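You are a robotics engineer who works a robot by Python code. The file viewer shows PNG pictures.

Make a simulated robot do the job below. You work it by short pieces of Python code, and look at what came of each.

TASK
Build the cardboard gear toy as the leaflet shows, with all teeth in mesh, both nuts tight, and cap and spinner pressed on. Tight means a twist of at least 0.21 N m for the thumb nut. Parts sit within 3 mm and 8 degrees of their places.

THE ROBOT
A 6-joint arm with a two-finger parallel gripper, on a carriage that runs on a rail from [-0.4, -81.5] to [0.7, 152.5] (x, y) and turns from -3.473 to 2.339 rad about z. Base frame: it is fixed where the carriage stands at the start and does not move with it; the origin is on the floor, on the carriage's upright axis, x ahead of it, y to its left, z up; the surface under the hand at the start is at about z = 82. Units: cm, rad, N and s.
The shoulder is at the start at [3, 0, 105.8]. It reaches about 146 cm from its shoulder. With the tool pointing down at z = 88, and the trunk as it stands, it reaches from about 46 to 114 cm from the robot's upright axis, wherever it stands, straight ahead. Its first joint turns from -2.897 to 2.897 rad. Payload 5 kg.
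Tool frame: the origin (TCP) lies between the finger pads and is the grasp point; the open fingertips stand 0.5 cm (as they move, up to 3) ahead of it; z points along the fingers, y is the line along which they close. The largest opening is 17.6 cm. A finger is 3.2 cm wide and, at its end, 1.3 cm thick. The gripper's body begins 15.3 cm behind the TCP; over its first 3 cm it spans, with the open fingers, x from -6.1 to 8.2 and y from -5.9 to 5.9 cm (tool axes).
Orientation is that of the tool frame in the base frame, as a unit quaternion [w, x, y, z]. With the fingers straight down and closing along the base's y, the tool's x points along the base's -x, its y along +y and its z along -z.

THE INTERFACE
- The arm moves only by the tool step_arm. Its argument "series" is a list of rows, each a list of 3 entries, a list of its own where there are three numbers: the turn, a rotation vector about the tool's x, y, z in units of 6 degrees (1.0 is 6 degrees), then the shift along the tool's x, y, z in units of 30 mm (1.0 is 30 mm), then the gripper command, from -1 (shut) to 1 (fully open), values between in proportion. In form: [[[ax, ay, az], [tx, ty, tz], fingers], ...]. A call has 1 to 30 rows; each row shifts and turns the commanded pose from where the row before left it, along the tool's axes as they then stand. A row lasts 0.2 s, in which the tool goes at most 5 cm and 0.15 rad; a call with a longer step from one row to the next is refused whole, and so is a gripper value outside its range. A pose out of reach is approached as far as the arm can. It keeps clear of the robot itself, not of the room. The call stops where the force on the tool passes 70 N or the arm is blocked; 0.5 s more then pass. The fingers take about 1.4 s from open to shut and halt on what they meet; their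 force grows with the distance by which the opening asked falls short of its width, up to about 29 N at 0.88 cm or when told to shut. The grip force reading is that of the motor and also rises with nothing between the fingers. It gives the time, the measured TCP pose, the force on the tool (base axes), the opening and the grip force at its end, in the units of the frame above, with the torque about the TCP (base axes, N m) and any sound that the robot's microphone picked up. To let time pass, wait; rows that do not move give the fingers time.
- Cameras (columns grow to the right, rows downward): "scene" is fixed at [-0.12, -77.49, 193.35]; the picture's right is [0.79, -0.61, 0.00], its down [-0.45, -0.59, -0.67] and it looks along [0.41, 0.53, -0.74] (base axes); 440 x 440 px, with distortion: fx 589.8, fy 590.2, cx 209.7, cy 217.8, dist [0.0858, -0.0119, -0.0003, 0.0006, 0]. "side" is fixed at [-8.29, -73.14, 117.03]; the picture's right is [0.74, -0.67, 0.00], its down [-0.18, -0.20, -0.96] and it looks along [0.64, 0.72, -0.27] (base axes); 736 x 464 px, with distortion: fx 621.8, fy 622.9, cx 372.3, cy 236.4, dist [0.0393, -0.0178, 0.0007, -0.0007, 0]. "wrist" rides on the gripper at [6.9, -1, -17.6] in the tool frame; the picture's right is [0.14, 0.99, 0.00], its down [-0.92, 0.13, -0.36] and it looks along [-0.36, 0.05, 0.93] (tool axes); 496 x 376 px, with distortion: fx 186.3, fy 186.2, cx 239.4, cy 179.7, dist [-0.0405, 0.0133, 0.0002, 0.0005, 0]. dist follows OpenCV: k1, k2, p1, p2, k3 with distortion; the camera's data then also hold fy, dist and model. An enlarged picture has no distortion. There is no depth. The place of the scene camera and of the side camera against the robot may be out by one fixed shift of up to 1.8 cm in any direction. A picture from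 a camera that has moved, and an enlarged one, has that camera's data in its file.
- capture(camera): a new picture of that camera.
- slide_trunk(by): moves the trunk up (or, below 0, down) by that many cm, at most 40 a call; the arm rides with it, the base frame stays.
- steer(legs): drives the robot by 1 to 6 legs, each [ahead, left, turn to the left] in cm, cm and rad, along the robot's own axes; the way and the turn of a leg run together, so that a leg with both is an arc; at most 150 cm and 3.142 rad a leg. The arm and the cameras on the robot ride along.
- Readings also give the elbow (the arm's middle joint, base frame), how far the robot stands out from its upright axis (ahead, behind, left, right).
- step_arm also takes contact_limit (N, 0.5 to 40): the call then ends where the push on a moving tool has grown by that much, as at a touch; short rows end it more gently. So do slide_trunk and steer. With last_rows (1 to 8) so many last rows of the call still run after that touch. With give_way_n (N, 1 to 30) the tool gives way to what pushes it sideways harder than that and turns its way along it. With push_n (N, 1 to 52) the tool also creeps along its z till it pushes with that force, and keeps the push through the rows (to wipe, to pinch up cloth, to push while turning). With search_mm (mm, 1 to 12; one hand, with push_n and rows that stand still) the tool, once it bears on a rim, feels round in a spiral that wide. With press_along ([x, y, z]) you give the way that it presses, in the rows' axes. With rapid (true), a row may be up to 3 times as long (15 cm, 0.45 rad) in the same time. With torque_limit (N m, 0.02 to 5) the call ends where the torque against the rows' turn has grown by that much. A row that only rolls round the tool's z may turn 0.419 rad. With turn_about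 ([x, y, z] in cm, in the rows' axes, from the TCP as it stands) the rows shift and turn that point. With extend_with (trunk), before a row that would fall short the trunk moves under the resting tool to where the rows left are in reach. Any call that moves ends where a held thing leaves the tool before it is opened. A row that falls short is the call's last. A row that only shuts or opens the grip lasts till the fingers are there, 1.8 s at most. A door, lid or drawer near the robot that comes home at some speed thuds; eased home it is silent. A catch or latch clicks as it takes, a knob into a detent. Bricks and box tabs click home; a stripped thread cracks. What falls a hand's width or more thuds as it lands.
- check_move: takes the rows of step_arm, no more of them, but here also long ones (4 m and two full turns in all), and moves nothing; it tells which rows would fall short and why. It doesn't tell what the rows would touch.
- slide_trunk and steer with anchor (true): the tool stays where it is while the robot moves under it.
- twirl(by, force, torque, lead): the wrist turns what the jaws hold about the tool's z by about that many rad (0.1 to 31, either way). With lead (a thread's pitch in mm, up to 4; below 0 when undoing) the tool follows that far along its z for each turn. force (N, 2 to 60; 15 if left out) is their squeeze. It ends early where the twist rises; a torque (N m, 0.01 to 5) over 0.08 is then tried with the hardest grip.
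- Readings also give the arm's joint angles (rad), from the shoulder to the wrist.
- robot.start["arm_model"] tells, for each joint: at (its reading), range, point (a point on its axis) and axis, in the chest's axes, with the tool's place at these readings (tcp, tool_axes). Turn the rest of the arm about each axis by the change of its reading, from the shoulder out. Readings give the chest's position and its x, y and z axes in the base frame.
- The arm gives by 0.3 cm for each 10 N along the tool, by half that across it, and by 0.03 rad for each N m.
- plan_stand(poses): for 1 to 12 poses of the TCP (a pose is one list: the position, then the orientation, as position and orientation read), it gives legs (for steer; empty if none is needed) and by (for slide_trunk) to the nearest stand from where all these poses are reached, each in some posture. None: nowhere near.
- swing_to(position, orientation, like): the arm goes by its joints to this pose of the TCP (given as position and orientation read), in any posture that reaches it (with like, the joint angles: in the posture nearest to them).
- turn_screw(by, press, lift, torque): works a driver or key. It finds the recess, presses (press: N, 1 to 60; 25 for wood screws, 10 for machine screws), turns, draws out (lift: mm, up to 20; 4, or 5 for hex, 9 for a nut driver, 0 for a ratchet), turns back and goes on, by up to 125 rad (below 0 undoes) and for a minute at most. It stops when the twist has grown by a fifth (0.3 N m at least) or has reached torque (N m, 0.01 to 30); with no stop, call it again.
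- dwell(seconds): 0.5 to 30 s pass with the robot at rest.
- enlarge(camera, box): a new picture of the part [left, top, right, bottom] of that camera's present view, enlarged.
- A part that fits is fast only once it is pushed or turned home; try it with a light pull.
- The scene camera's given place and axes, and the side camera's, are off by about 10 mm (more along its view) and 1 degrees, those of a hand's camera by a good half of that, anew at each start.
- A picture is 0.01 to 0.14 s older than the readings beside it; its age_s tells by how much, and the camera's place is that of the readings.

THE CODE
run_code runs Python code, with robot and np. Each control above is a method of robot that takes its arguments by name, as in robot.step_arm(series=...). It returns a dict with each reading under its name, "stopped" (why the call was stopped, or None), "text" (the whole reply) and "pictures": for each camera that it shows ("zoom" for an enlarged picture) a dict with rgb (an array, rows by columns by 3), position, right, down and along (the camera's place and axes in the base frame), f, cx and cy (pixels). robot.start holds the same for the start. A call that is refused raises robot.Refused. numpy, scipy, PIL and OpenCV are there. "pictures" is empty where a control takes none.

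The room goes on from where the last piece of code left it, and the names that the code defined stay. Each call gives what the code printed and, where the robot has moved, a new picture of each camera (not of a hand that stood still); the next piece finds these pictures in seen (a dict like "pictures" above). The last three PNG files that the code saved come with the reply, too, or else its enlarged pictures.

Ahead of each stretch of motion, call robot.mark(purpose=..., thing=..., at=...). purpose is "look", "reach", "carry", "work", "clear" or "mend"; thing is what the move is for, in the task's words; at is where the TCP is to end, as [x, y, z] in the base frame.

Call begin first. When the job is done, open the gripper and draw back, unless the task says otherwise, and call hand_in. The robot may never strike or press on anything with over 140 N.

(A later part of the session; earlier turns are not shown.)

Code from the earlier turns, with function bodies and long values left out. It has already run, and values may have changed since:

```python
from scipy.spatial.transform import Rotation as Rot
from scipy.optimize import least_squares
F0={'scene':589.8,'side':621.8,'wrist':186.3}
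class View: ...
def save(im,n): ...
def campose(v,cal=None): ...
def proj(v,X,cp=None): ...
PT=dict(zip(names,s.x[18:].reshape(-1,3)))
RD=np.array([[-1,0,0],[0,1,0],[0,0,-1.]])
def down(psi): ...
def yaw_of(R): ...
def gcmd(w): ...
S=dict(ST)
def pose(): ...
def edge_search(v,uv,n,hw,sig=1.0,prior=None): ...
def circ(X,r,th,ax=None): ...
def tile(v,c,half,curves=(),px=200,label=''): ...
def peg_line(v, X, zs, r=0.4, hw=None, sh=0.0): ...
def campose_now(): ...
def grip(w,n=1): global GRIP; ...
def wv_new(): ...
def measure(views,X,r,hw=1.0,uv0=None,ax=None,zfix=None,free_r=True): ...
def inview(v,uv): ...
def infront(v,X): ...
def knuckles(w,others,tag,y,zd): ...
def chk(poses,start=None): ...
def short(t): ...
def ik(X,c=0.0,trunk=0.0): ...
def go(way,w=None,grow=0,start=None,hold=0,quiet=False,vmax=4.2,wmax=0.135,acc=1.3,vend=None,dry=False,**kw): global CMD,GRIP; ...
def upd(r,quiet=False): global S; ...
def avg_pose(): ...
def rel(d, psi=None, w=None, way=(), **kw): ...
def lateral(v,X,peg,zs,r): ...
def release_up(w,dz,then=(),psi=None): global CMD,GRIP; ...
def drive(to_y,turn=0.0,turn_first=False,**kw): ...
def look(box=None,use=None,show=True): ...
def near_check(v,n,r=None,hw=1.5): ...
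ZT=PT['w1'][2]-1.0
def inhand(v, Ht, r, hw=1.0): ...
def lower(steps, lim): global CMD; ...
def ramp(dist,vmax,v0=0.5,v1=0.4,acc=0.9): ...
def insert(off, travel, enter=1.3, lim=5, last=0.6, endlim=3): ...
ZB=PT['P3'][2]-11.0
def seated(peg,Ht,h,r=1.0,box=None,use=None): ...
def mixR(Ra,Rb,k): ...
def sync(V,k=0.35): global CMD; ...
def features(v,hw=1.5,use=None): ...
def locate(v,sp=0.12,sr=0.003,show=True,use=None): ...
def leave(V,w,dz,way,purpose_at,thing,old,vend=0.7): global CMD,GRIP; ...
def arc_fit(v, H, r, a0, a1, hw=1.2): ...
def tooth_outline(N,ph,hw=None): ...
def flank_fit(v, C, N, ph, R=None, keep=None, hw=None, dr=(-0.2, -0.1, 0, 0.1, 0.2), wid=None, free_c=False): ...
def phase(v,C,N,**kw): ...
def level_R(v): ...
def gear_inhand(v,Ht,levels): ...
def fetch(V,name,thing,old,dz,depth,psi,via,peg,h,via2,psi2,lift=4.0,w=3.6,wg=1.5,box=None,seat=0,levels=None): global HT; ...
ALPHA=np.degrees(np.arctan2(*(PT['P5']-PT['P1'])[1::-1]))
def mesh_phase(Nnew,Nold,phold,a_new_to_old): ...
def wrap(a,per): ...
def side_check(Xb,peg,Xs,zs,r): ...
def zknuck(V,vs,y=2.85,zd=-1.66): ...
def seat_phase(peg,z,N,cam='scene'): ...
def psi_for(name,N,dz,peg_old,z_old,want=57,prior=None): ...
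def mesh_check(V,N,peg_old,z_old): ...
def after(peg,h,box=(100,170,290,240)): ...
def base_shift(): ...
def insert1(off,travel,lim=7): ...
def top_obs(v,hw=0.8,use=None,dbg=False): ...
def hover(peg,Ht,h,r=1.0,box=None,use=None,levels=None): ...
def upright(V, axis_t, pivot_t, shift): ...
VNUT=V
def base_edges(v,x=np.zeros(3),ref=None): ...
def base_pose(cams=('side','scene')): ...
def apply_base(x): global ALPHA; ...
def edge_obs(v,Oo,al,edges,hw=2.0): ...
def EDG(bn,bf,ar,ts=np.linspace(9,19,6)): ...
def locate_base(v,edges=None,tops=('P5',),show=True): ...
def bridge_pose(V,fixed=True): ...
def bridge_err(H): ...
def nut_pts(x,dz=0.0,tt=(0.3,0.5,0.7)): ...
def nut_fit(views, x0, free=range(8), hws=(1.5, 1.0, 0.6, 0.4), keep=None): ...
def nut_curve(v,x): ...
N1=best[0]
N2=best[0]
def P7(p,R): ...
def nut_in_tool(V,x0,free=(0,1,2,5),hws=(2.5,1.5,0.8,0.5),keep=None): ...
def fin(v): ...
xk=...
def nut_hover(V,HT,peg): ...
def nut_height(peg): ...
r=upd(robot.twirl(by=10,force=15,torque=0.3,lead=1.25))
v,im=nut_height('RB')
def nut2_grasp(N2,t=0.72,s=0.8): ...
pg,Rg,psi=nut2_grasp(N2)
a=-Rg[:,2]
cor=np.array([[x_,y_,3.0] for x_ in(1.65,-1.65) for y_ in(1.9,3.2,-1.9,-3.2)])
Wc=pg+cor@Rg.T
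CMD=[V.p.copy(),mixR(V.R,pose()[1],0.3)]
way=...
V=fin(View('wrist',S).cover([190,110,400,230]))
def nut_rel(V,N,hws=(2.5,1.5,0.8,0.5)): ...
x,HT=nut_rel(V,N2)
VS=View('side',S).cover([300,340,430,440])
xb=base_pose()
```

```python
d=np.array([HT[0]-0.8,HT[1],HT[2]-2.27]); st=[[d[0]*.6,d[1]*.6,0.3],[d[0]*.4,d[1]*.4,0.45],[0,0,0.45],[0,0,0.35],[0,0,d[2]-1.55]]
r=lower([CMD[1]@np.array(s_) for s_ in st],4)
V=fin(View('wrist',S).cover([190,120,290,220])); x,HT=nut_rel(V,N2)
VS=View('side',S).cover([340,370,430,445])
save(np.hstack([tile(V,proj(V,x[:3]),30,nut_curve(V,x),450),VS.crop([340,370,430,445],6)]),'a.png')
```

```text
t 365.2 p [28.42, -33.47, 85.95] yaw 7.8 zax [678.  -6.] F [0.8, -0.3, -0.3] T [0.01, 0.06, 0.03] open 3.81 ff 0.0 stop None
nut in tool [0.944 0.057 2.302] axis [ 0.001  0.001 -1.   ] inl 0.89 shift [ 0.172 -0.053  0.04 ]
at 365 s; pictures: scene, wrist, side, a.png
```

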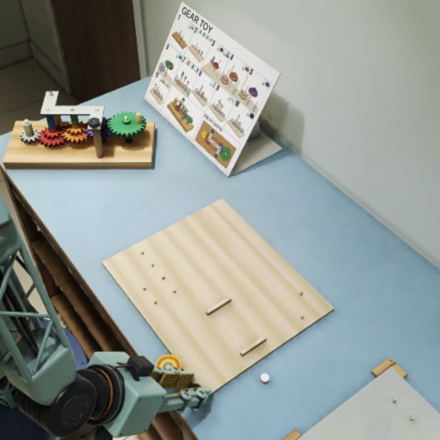

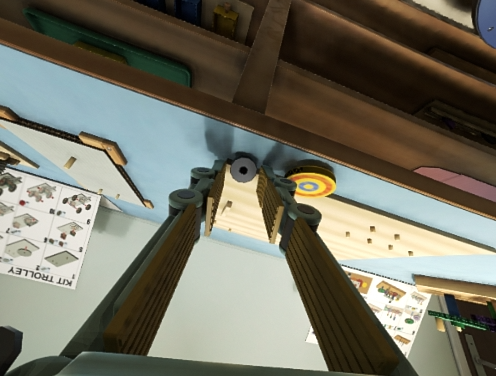

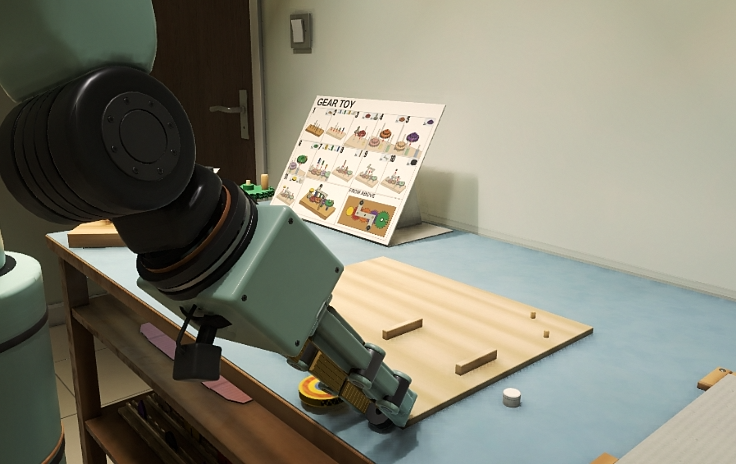

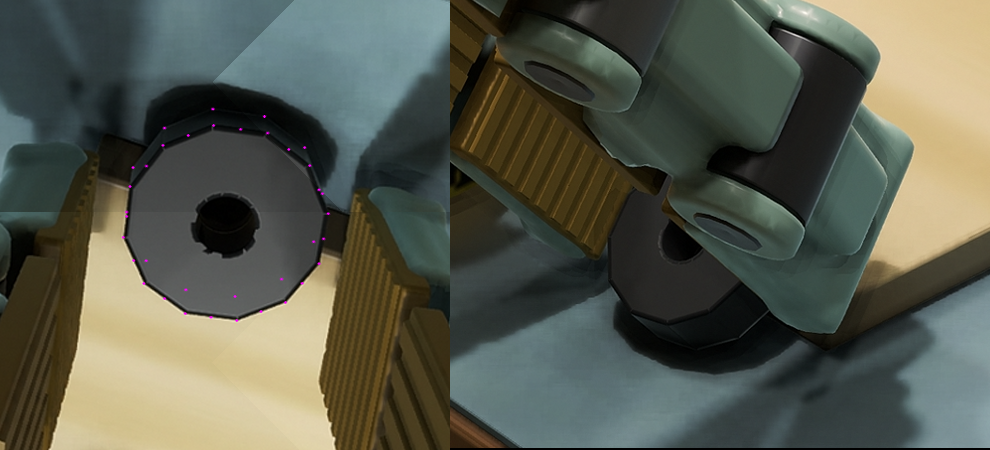

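```python
apply_base(xb)
grip(2.3)
V=fin(View('wrist',S).cover([190,120,290,220]))
Rn=V.R@RD.T; x0=np.r_[V.p+V.R@(HT*[1,0,1]),N2[3:]]
x,inl,c=nut_fit([V],x0,free=(0,1,2,5),hws=(1,.6,.4),keep=xk); H2=V.R.T@(x[:3]-V.p); print(H2,inl)
save(tile(V,proj(V,x[:3]),30,nut_curve(V,x),400),'a.png')
if abs(S['opening']-2.9)<0.15 and inl>0.8:
    HT=np.array([H2[0],0,H2[2]]); V.p=V.p+(N2[:3]-x[:3]); psi2=150
    tg=PT['RA']+[0,0,0.65]-down(psi2)@(HT+[0,0,1.4])
    robot.mark(purpose='carry',thing='thumb nut',at=list(tg-[0,0,1.7]))
    st=sync(V,0.25)
    go([(V.p+[-1.2,0,2.6],st[1]),([33,-22,96],Rot.from_euler('y',-20,degrees=True).as_matrix()@down(18)),([47,15,102.5],85),(tg+[1,-4,1.2],145),(tg,psi2)],start=st)
    V=fin(View('wrist',S).cover([100,0,496,330])); locate_base(V,edges=EDG(-8.48,8.48,20.07,np.linspace(-2,19,10)),tops=('P5','P4','P3','P2'))
    HT,off=nut_hover(V,HT,'RA'); xb=base_pose()
```

```text
t 365.8 p [28.41, -33.46, 85.95] yaw 7.8 zax [678.  -6.] F [-0.4, 1.5, -0.5] T [-0.01, -0.02, 0.01] open 2.89 ff 15.5 stop None
  > mean force: [-0.36, 0.03, -0.1]
[ 0.978 -0.011  2.131] 1.0
t 371.6 p [43.44, 53.1, 101.48] yaw 149.9 zax [ 5. -3.] F [0.3, 0.2, -0.6] T [0.0, -0.02, -0.03] open 2.89 ff 15.7 stop None
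located [ 43.288  53.073 101.488] sd [0.016 0.007 0.022] yaw 149.86 zax [ 2.3 -2.3] 18 ['P2', 'P3', 'P4'] rms 0.77
nut in tool [ 0.976 -0.01   2.131] spin vs pads 1.8 inl 1.00
nut bottom - rod top [ 0.088 -0.183  0.939]
base shift [-0.073 -0.156] turn deg -0.332 inl 0.76
at 372 s; pictures: scene, wrist, side, a.png
```

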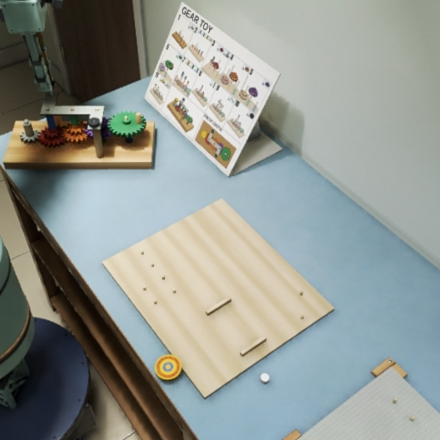

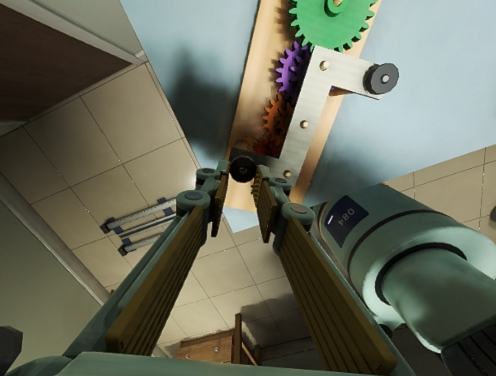

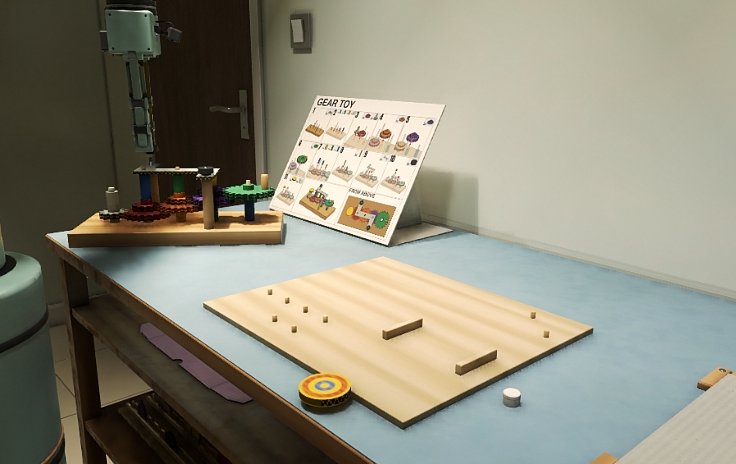

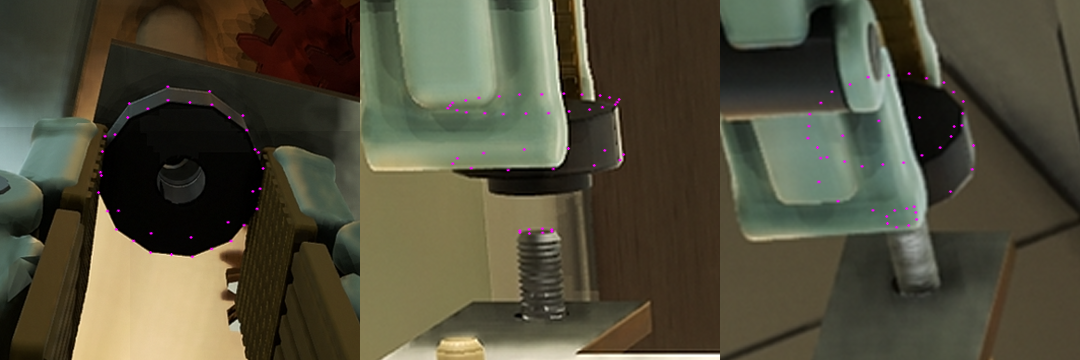

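```python
HT=np.array([0.934,0,2.27]); off=np.array([0.06,-0.165,0.8]); sync(V,0.25)
r=lower([[-off[0]*.7,-off[1]*.7,-0.15],[-off[0]*.3,-off[1]*.3,-0.2],[0,0,-0.25]]+[[0,0,-0.2]]*4+[[0,0,-0.12]]*4,4)
V=fin(View('wrist',S).cover([180,0,420,240])); locate_base(V,edges=EDG(-8.48,8.48,20.07,np.linspace(-2,19,10)),tops=('P5','P4','P3','P2')); H,off=nut_hover(V,HT,'RA')
```

```text
t 374.5 p [43.37, 53.2, 99.56] yaw 149.9 zax [ 3. -3.] F [1.2, 1.2, 1.0] T [0.02, 0.01, 0.04] open 2.89 ff 16.4 stop stopped in row 11: the force on the tool changed by as much as was asked; the commanded pose now lies on the row's line, as far along as the tool got
  > stopped in row 11: the force on the tool changed by as much as was asked; the commanded pose now lies on the row's line, as far along as the tool got
located [43.108 53.311 99.608] sd [0.1   0.078 0.048] yaw 149.90 zax [ 2.3 -1.9] 16 [] rms 0.69
nut in tool [ 0.954 -0.005  2.27 ] spin vs pads 1.1 inl 1.00
nut bottom - rod top [-0.112  0.064 -1.08 ]
at 374 s; pictures: scene, wrist, side, a.png
```

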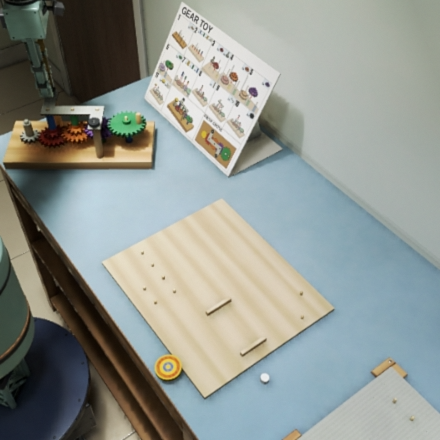

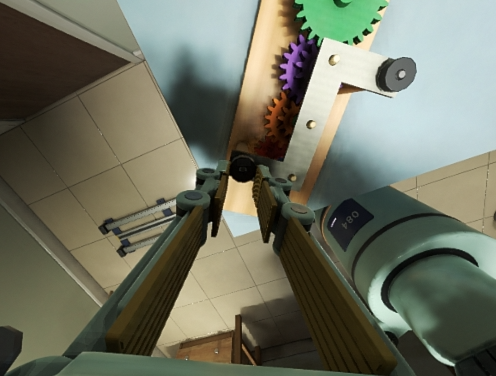

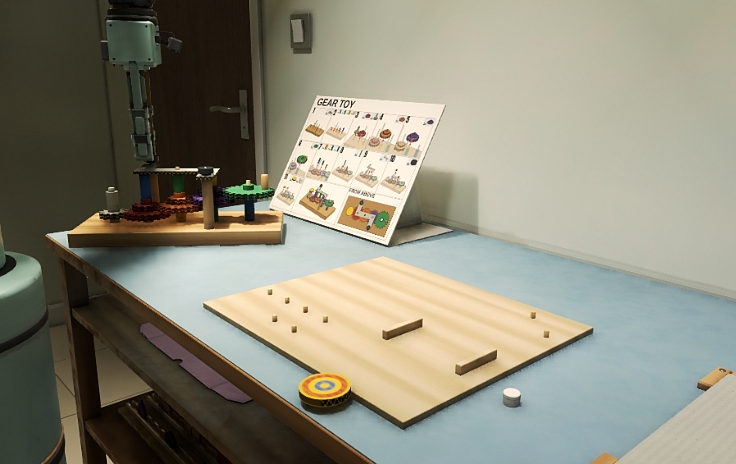

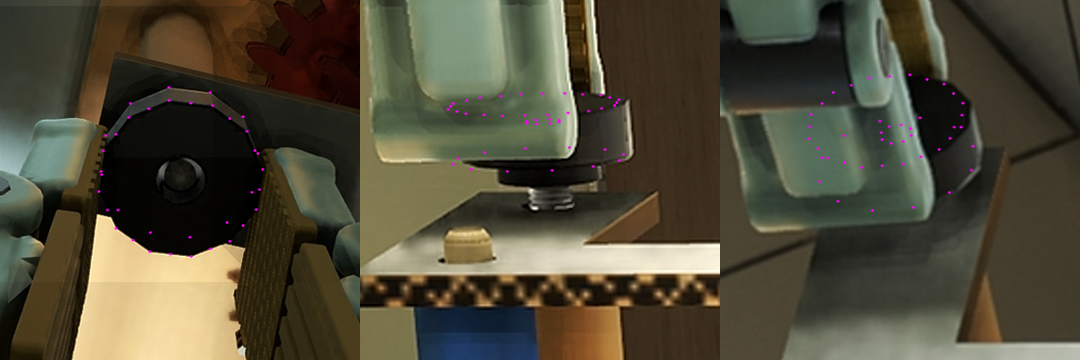

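```python
robot.mark(purpose='work',thing='thumb nut',at=[*PT['RA'][:2],ZB+10.45+1.4+2.03])
sync(V,0.25); GRIP=gcmd(3.9); d=CMD[1]@np.array([0.95,0,0.22])
lower([[0,0,0],d*.25,d*.45,d*.3],None)
def nut_on_rod(z,peg):
    v=fin(View('wrist',S).cover([195,135,285,220])); sp=np.radians(yaw_of(v.R)+90-15)
    x,inl,c=min([nut_fit([v],np.r_[v.p+v.R@[0,0,z],0,0,sp+s_,N1[6:]],free=(0,1,2,5),hws=(2,1,.6,.4)) for s_ in(0,.17,-.17)],key=lambda r:r[2]); H=v.R.T@(x[:3]-v.p)
    print('nut in tool',H.round(3),'spin %.1f inl %.2f'%(wrap(np.degrees(x[5])+15-yaw_of(v.R)-90,30),inl)); return v,x,H
V,x,H=nut_on_rod(2.05,'RA'); v,im=nut_height('RA'); save(np.hstack([tile(V,proj(V,x[:3]),30,nut_curve(V,x),420),im]),'a.png')
```

```text
t 376.0 p [44.16, 52.7, 99.42] yaw 149.9 zax [-1. -2.] F [0.6, -0.6, -0.4] T [0.04, 0.05, -0.02] open 3.95 ff 0.2 stop None
nut in tool [0.042 0.019 2.052] spin 1.0 inl 0.97
at 376 s; pictures: scene, wrist, side, a.png
```

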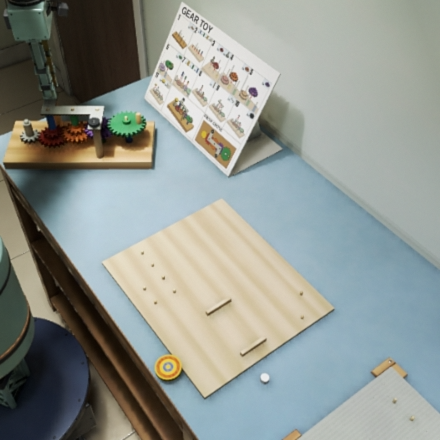

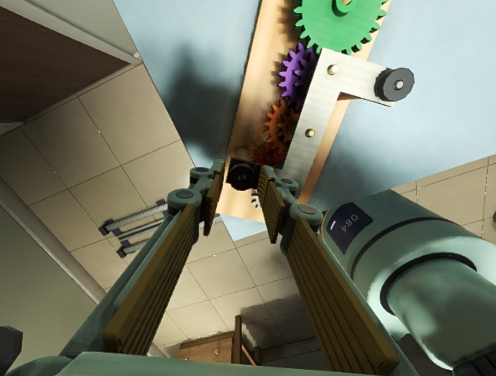

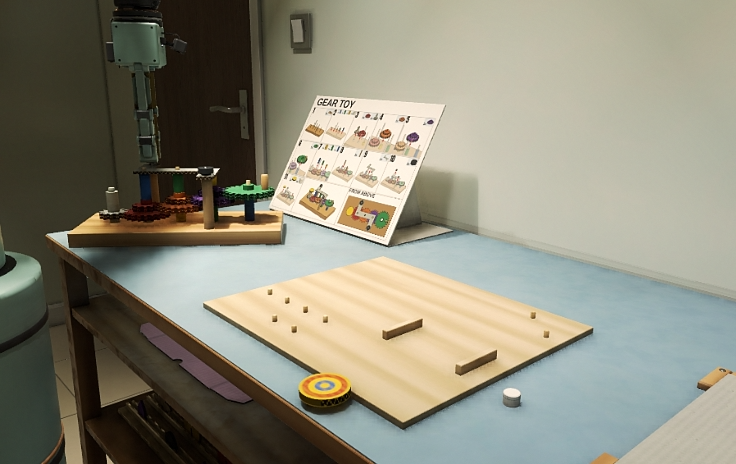

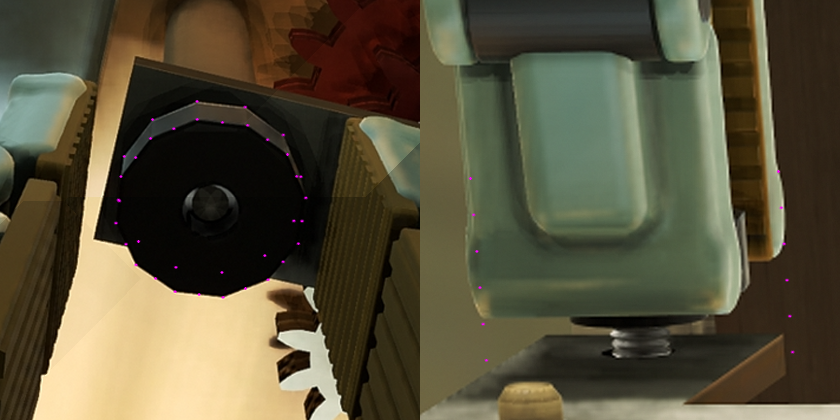

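```python
GRIP=gcmd(2.3)
upd(robot.step_arm(series=[[[0,0,0],[0.03/3,0.015/3,0],gcmd(3.95)],[[0,0,0],[0,0,0],GRIP]]))
ang=[1.0,2.2]+[3.2]*12+[2.2,1.0]
rows=[[[0,0,0],[0,0,0],GRIP]]+[[[0,0,a],[0,0,0],GRIP] for a in ang]
t=robot.check_move(series=rows)['text']; print(t)
if 'every row' in t:
    r=upd(robot.step_arm(series=rows,push_n=4,torque_limit=0.2)); print(r['joint angles'])
    v,im0=nut_height('RA')
    if not r['stopped']:
        r=upd(robot.twirl(by=26,force=15,torque=0.3,lead=1.25)); print(r['joint angles'])
    v,im=nut_height('RA'); save(np.hstack([im0,im]),'a.png')
```

```text
t 376.8 p [44.16, 52.69, 99.43] yaw 149.9 zax [-1. -2.] F [-0.2, -0.6, 0.1] T [-0.02, 0.01, 0.0] open 2.93 ff 17.2 stop None
every row is in reach
t 382.1 p [44.13, 52.75, 99.15] yaw -119.1 zax [-0.  4.] F [-0.5, 0.1, 3.9] T [0.0, 0.0, 0.01] open 2.93 ff 16.6 stop None
[0.183, 0.22, 0.0, 2.302, 0.007, 0.621, 2.635]
t 446.7 p [44.23, 52.93, 98.85] yaw -119.3 zax [-1.  2.] F [-0.3, 0.8, -0.6] T [0.0, -0.01, -0.02] open 4.39 ff 0.0 stop None
  > mean force: [0.05, 0.02, 0.22]
  > fingers rolled: 18.85
  > strokes: 7
[0.18, 0.225, 0.0, 2.304, 0.002, 0.613, 2.646]
at 447 s; pictures: scene, wrist, side, a.png
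```

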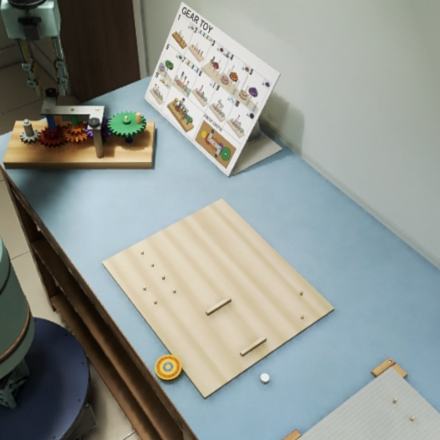

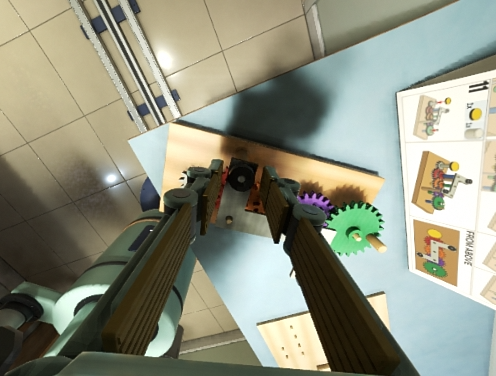

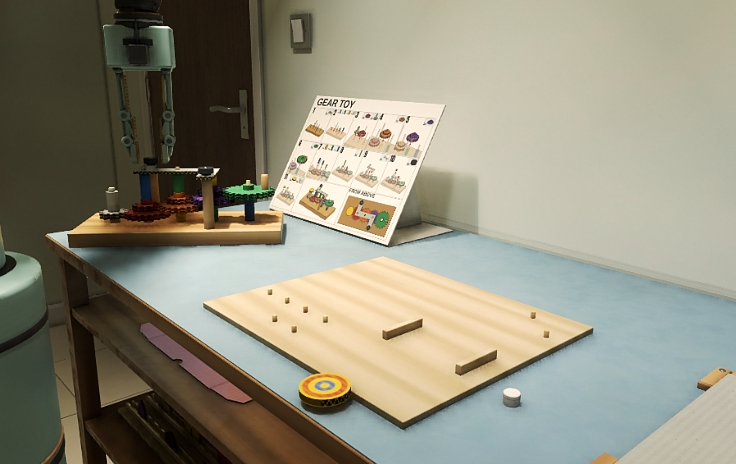

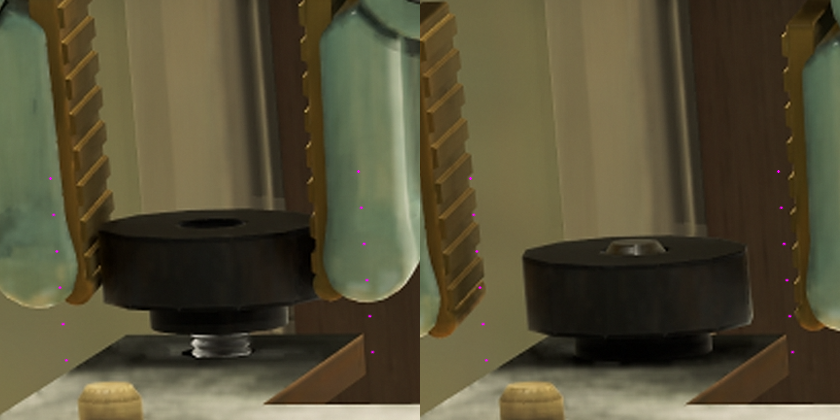

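```python
r=upd(robot.twirl(by=10,force=15,torque=0.3,lead=1.25)); print(r['joint angles'])
v,im=nut_height('RA'); v,im2=nut_height('RB'); save(np.hstack([im,im2]),'a.png')
xb=base_pose()
```

```text
t 468.5 p [44.18, 52.9, 98.8] yaw -42.1 zax [ 7. -5.] F [0.1, 0.1, 0.5] T [0.01, 0.02, -0.01] open 4.35 ff 0.1 stop the twist at the wrist rose to the torque asked for
  > mean force: [-0.01, 0.15, 0.11]
  > fingers rolled: 1.902
  > strokes: 3
  > stopped: the twist at the wrist rose to the torque asked for
[0.176, 0.225, 0.0, 2.307, -0.01, 0.607, 1.312]
base shift [-0.053 -0.155] turn deg -0.374 inl 0.76
at 469 s; pictures: scene, wrist, side, a.png
```

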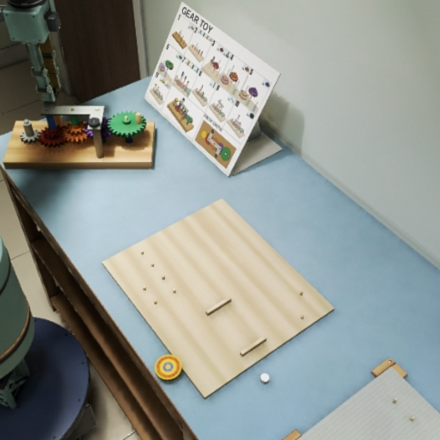

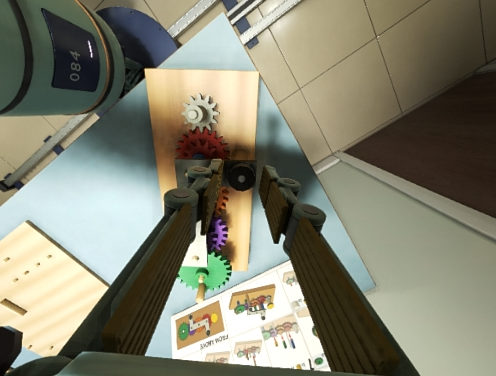

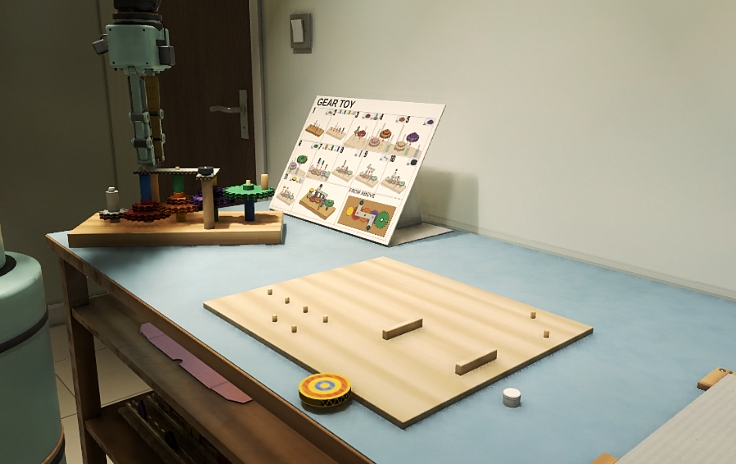

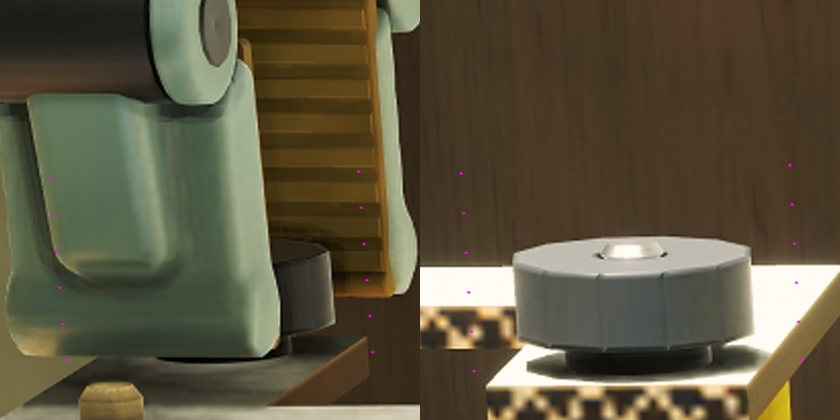

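```python
apply_base(xb)
V=fin(View('wrist',S).cover([130,50,290,320]))
EL=[('n',[(t,-8.48) for t in np.linspace(-19,-8,6)],(0,-1)),('f',[(t,8.48) for t in np.linspace(-19,-8,6)],(0,1))]
locate_base(V,edges=EL,tops=('P4','P5','RA'))
eo=edge_obs(V,np.r_[PT['P3'][:2],ZB],ALPHA,[('l',[(-19.9,t) for t in np.linspace(-7,7,7)],(-1,0))],3); print([round(e[4],2) for e in eo])
X,fs,e=measure([V],np.r_[PT['P1'][:2],ZB+6.2],1.1); print('pinion',X-PT['P1'],fs[0]['r'],fs[0]['inl'])
def disc_fit(views,X,r,tilt=(0,0),hws=(1.2,0.7,0.4),free=range(6),keep=None):
    x=np.r_[X,tilt,r].astype(float); th=np.linspace(0,2*np.pi,90,endpoint=False); free=list(free)
    def pts(x,th): return x[:3]+x[5]*np.c_[np.cos(th),np.sin(th),0*th]@Rot.from_rotvec([x[3],x[4],0]).as_matrix().T
    for hw in hws:
        data=[]
        for v in views:
            q=proj(v,pts(x,th)); t=proj(v,pts(x,th+1e-3))-q; t/=np.linalg.norm(t,axis=1)[:,None]; n=np.c_[-t[:,1],t[:,0]]; o,g=edge_search(v,q,n,hw,prior=hw)
            w=np.minimum(g/np.median(g),1)*(1 if keep is None else keep(v,pts(x,th),pts(x,th)-x[:3])); data.append((v,q+n*o[:,None],n,w))
        def res(y):
            xx=x.copy(); xx[free]=y; return np.concatenate([((proj(v,pts(xx,th))-e)*n).sum(1)*w for v,e,n,w in data])
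        s=least_squares(res,x[free],loss='cauchy',f_scale=hw*.2); x[free]=s.x
    return x,float((np.abs(s.fun)<.1).mean()),pts(x,th[::3])
VS=View('side',S).cover([285,360,365,420]); VC=View('scene',S).cover([145,345,195,390])
SP,inl,cv=disc_fit([VS,VC,VNUT],PT['spin'],2.7); print(SP,SP[2]-ZT,inl)
save(np.hstack([tile(v,proj(v,SP[:3]-[0,0,.7]),32 if v.cam!='scene' else 18,[proj(v,cv)],400) for v in(VS,VC,VNUT)]),'a.png')
```

```text
located [44.082 52.772 98.943] sd [0.029 0.025 0.022] yaw -42.18 zax [ 3.6 -4.2] 12 ['P4', 'P5'] rms 0.78
[np.float64(-0.06), np.float64(-0.17), np.float64(-0.16), np.float64(-0.22), np.float64(-0.2), np.float64(-0.12), np.float64(-0.13)]
pinion [-0.024 -0.013  1.135] 1.100816543555198 0.9861111111111112
[ 27.882 -26.364  83.717  -0.     -0.024   2.694] 1.7073220700767706 0.9629629629629629
at 469 s; pictures: a.png
```

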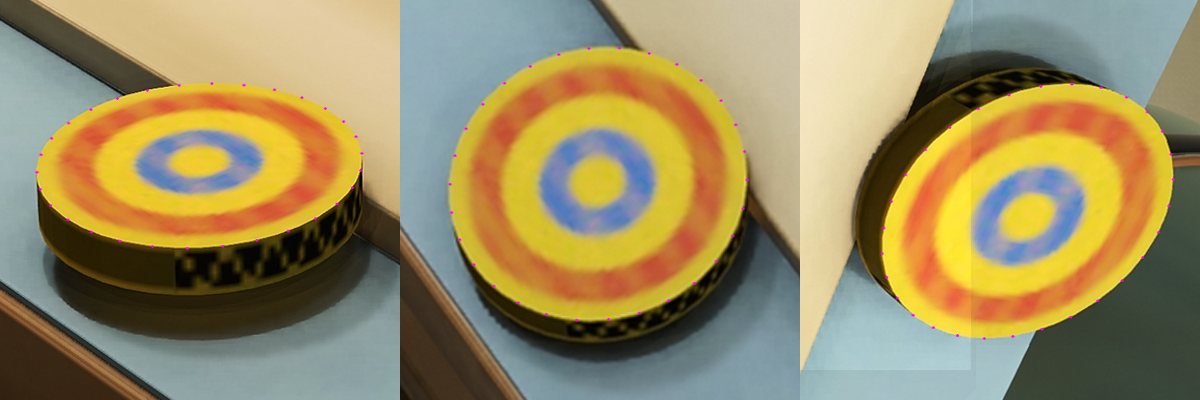

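```python
PT['S1']=X; CMD=[V.p.copy(),mixR(V.R,pose()[1],0.3)]
Rs=Rot.from_rotvec([SP[3],SP[4],0]).as_matrix(); Rg=Rs@down(0); pg=SP[:3]-Rg[:,2]*2.0
robot.mark(purpose='reach',thing='spinner',at=list(pg))
go([(V.p+[0,0,3.2],CMD[1]),([46,18,101.5],-30),([31,-20,94],-4),(pg-Rg[:,2]*3.5,Rg),(pg,Rg)],w=7.0,grow=4,start=tuple(CMD),vend=0.7)
V=fin(View('wrist',S).cover([195,130,285,225]))
x,inl,cv=disc_fit([V],SP[:3],2.694,SP[3:5],hws=(3,1.5,.7,.4),free=(0,1,2)); HT=V.R.T@(x[:3]-V.p); print(HT,inl,x[:3]-SP[:3],(V.R.T@Rs[:,2]).round(4))
VS=View('side',S).cover([280,340,380,420]); print(disc_fit([VS],SP[:3],2.694,SP[3:5],free=(0,1))[0][:3]-SP[:3])
save(np.hstack([tile(V,proj(V,x[:3]),40,[proj(V,cv)],480),VS.crop([280,340,380,420],6)]),'a.png')
```

```text
t 474.4 p [28.16, -26.29, 85.76] yaw 0.3 zax [20. -2.] F [0.2, -0.5, -0.4] T [-0.03, -0.05, -0.03] open 6.95 ff 0.1 stop None
[ 0.103 -0.03   1.981] 0.9777777777777777 [0.032 0.058 0.093] [ 0.003 -0.001 -1.   ]
[0.001 0.022 0.   ]
at 474 s; pictures: scene, wrist, side, a.png
```

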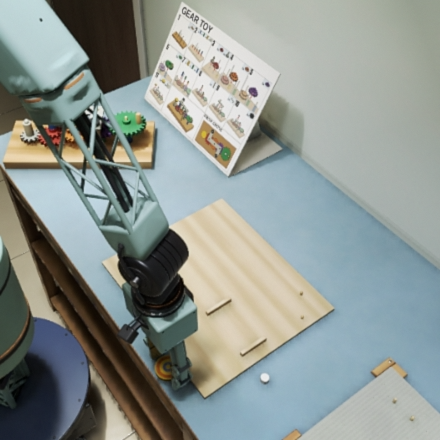

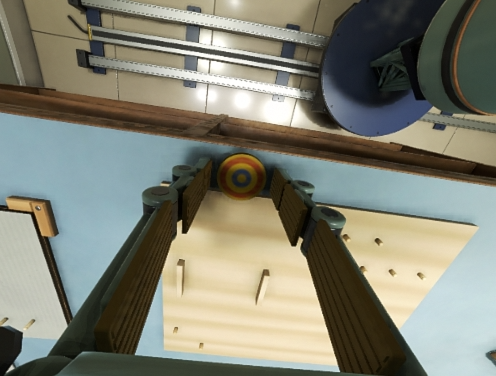

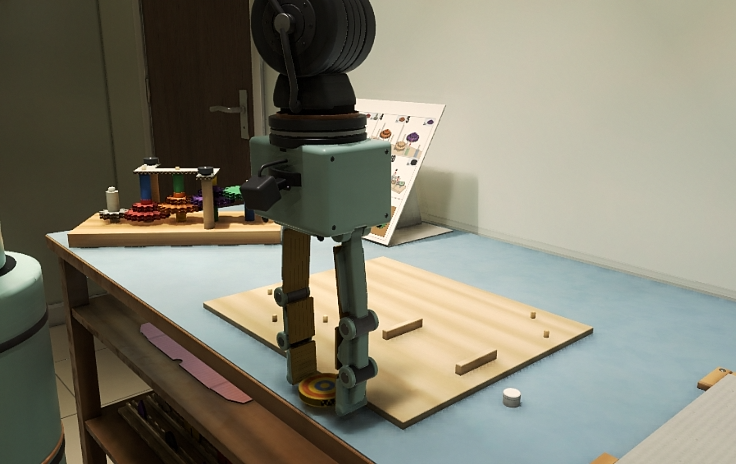

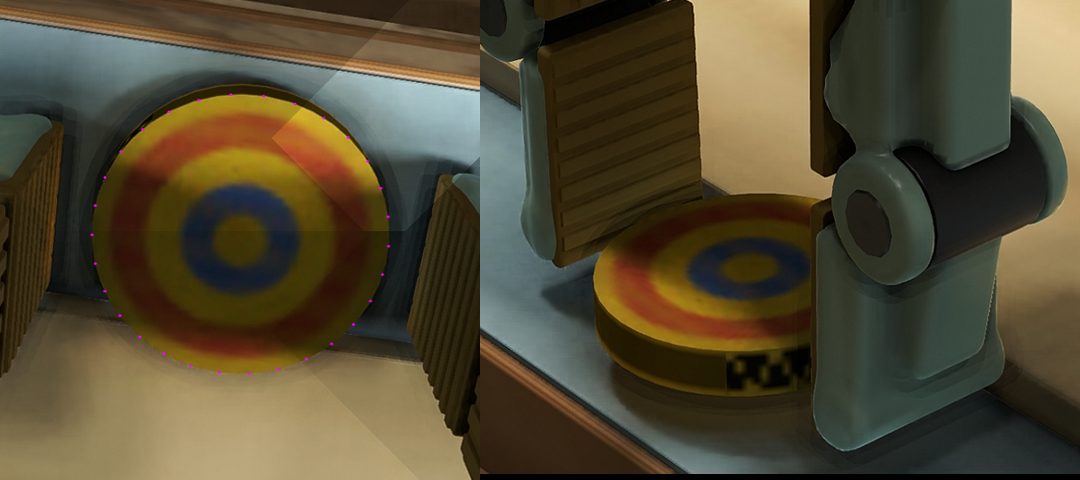

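```python
grip(4.6); V.p=V.p+(SP[:3]-x[:3]); HT[1]=0
psi2=-35; ST1=PT['S1']+[0,0,0.8]; tg=ST1+[0,0,0.65]-down(psi2)@(HT+[0,0,1.7])
robot.mark(purpose='carry',thing='spinner',at=list(tg-[0,0,1.45]))
st=sync(V,0.25)
go([(V.p+[-0.1,0,3.5],st[1]),([35,-10,97],-8),([42,22,101.8],-22),([36,48.5,101.5],-34),(tg+[0,0,2],psi2),(tg,psi2)],start=st)
V=fin(View('wrist',S).cover([120,60,360,340]))
save(V.crop([130,70,360,330],2.4),'a.png')
```

```text
t 475.1 p [28.16, -26.29, 85.75] yaw 0.3 zax [20. -2.] F [0.6, 0.3, 0.4] T [0.01, -0.02, -0.02] open 5.41 ff 20.0 stop None
  > mean force: [0.02, 0.02, -0.13]
t 480.6 p [35.33, 51.31, 96.33] yaw -34.8 zax [ 6. -2.] F [0.2, -0.6, -0.2] T [0.05, 0.0, -0.02] open 5.41 ff 20.1 stop None
at 481 s; pictures: scene, wrist, side, a.png
```

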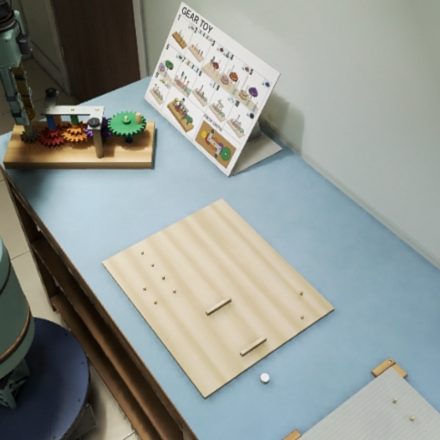

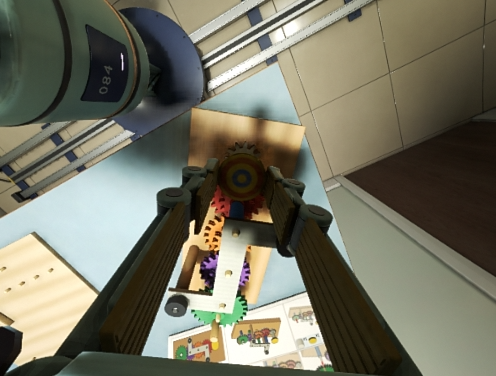

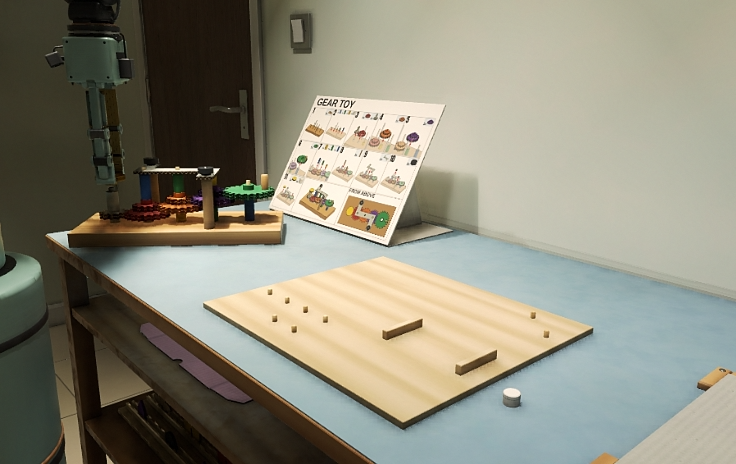

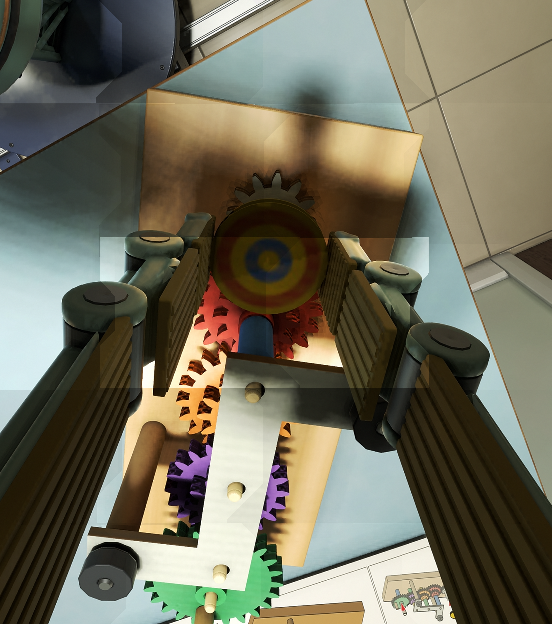

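```python
EL=[('n',[(t,-8.48) for t in np.r_[np.linspace(-19,-13,5),np.linspace(4,16,4)]],(0,-1)),('f',[(t,8.48) for t in np.r_[np.linspace(-19,-13,5),np.linspace(3,18,5)]],(0,1))]
locate_base(V,edges=EL,tops=('P2','P3','P4','P5','RB'))
Rl=Rot.from_matrix(level_R(V)).as_rotvec()
x,inl,cv=disc_fit([V],V.p+V.R@HT,2.694,Rl[:2],hws=(1.0,.6,.4),free=(0,1)); H=V.R.T@(x[:3]-V.p); B=V.p+V.R@(H+[0,0,1.7]); print(H,inl,'off',B-ST1)
vs=View('side',S); vs.add([88,170,138,202]); vs.add([88,180,138,212])
def lat(v,X,zs,r,ref):
    L,wd=peg_line(v,X,np.array(zs),r=r,hw=0.9); return [round(float((uv-proj(v,np.r_[ref[:2],z]))@nn*np.linalg.norm(campose(v)[0]-X)/F0[v.cam]),3) for z,uv,nn in L],round(float(wd),3)
d=ST1-campose(vs)[0]; a=np.cross(d,[0,0,1]); a/=np.linalg.norm(a); print('pred',(B-ST1)@a)
print('hub',lat(vs,B,B[2]+np.array([.1,.2,.3]),1.1,ST1)); print('stub',lat(vs,ST1,ST1[2]-np.array([.3,.45]),0.6,ST1)); print('shaft',lat(vs,ST1,ST1[2]-np.array([1.3,2,3]),1.1,ST1))
save(np.hstack([tile(V,proj(V,x[:3]),35,[proj(V,cv)],480),tile(vs,proj(vs,B),18,[proj(vs,cv),proj(vs,circ(B,1.1,np.arange(16)*np.pi/8))],480)]),'a.png')
```

```text
located [35.19  51.185 96.394] sd [0.017 0.015 0.018] yaw -34.70 zax [ 5.4 -1.9] 19 ['P3', 'P4', 'RB'] rms 1.11
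[0.075 0.004 1.981] 0.7555555555555555 off [-0.094 -0.225  0.74 ]
pred -0.01583511824780497
hub ([0.006, -0.041, 0.006], -0.001)
stub ([0.051, 0.017], -0.025)
shaft ([0.044, 0.048, 0.045], -0.002)
at 481 s; pictures: a.png
```

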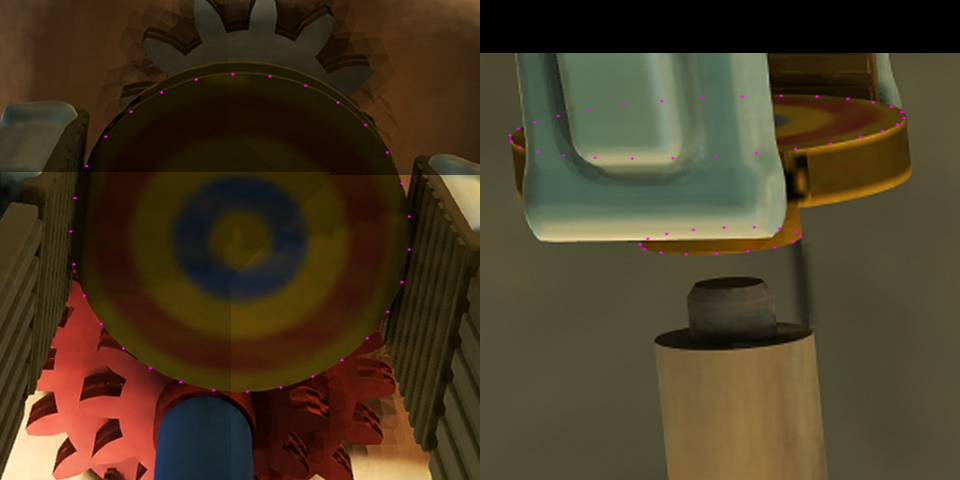

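```python
HT=H.copy(); off=np.array([-0.115,-0.215,0.74]); sync(V,0.25)
r=lower([[-off[0]*.7,-off[1]*.7,-0.12],[-off[0]*.3,-off[1]*.3,-0.18],[0,0,-0.22]]+[[0,0,-0.12]]*9,5)
def spin_state():
    vs=View('side',S); vs.add([88,172,138,204])
    x,inl,cv=disc_fit([vs],np.r_[ST1[:2],S['position'][2]+0.07-HT[2]],2.694,(0,0),hws=(1.5,.8,.4),free=(0,2,3,4),keep=lambda v,P,N:np.abs(N@np.array([.94,-.33,0])+0.3)>1.5)
    print('disc top over base %.2f'%(x[2]-ZB),x[3:5].round(3),round(inl,2))
    save(tile(vs,proj(vs,ST1),15,[proj(vs,cv)],500),'a.png')
spin_state()
```

```text
t 483.8 p [35.46, 51.46, 94.79] yaw -34.7 zax [ 6. -2.] F [-0.2, -0.9, 0.6] T [0.01, 0.01, 0.01] open 5.41 ff 20.0 stop stopped in row 12: the force on the tool changed by as much as was asked; the commanded pose now lies on the row's line, as far along as the tool got
  > heard: snap
  > stopped in row 12: the force on the tool changed by as much as was asked; the commanded pose now lies on the row's line, as far along as the tool got
disc top over base 7.97 [ 0.001 -0.008] 0.96
at 484 s; pictures: scene, wrist, side, a.png
```

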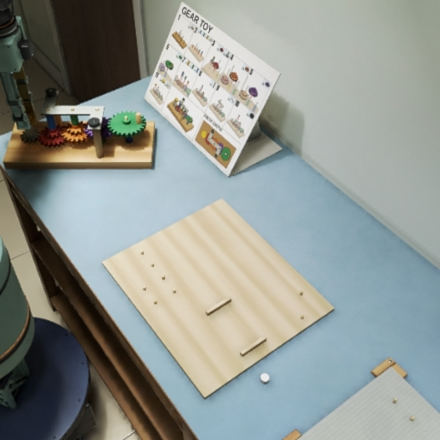

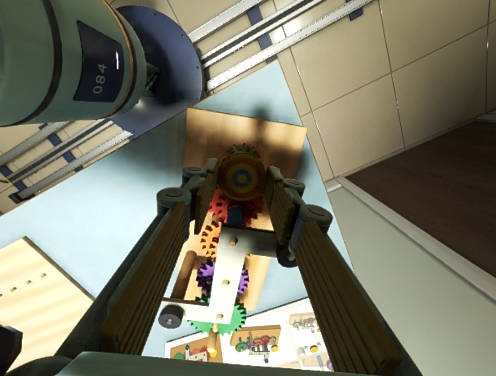

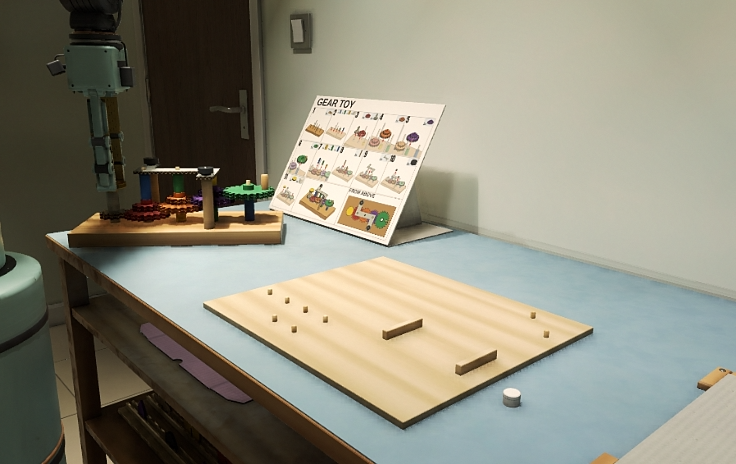

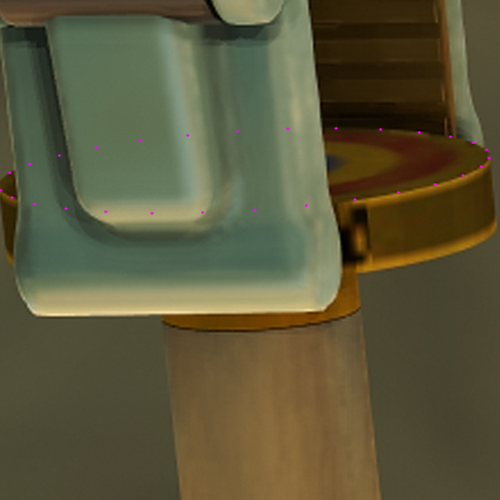

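```python
robot.mark(purpose='work',thing='spinner',at=[*ST1[:2],ZB+7.9+HT[2]])
r=upd(robot.step_arm(series=[[[0,0,0],[0,0,0],GRIP]]*5,push_n=15))
V=fin(View('wrist',S).cover([150,80,330,340])); locate_base(V,edges=EL,tops=('P2','P3','P4','P5','RB')); print('top over base',(V.p+V.R@HT)[2]-ZB)
PT['capT']=np.r_[PT['cap'][:2],ZT+1.3]
tg=np.r_[PT['cap'][:2],ZT+0.42+2.89]
robot.mark(purpose='clear',thing='spinner',at=list(V.p+[0,0,6.5]))
# ease the push off as the fingers open
sync(V,0.25); GRIP=gcmd(7.0); lower([[0,0,0.4],[0,0,0]],None); V.p=V.p+[0,0,0.1]
robot.mark(purpose='reach',thing='cap',at=list(tg))
go([(V.p+[0,0,6.3],CMD[1]),([43,25,101.5],-42),([42.6,-33,93],-67),(tg+[0,0,3.5],-70),(tg,-70)],w=3.4,grow=6,start=(V.p,CMD[1]),vend=0.7)
V=fin(View('wrist',S).cover([205,145,275,205]))
x,inl,cv=disc_fit([V],PT['cap'],0.895,hws=(3,1.5,.7,.4),free=(0,1,2)); HT=V.R.T@(x[:3]-V.p); print(HT,inl,x[:3]-PT['cap'])
VS=View('side',S).cover([470,350,560,425]); VS2_=View('side',S).cover([85,165,145,225])
save(np.hstack([tile(V,proj(V,x[:3]),28,[proj(V,cv)],360),VS.crop([470,355,560,415],6),VS2_.crop([85,165,145,225],6)]),'a.png')
```

```text
t 484.9 p [35.48, 51.47, 94.75] yaw -34.7 zax [ 3. -3.] F [-0.1, -1.0, 14.9] T [-0.02, 0.03, -0.04] open 5.41 ff 20.7 stop None
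  > mean force: [-0.71, -0.43, 13.11]
located [35.319 51.418 94.883] sd [0.011 0.009 0.015] yaw -34.66 zax [ 3.6 -2.3] 19 ['P2', 'P3', 'P5', 'RB'] rms 1.11
top over base 7.9289658272504795
t 485.6 p [35.44, 51.52, 94.72] yaw -34.7 zax [ 3. -3.] F [-0.7, -0.2, -0.2] T [0.0, -0.03, -0.02] open 6.95 ff 0.1 stop None
t 492.1 p [42.47, -39.47, 85.13] yaw -70.3 zax [-2.  1.] F [-1.0, -0.4, 1.0] T [-0.05, 0.01, 0.01] open 3.37 ff 0.1 stop None
[-0.052  0.039  2.009] 0.6888888888888889 [ 0.125 -0.091 -0.034]
at 492 s; pictures: scene, wrist, side, a.png
```

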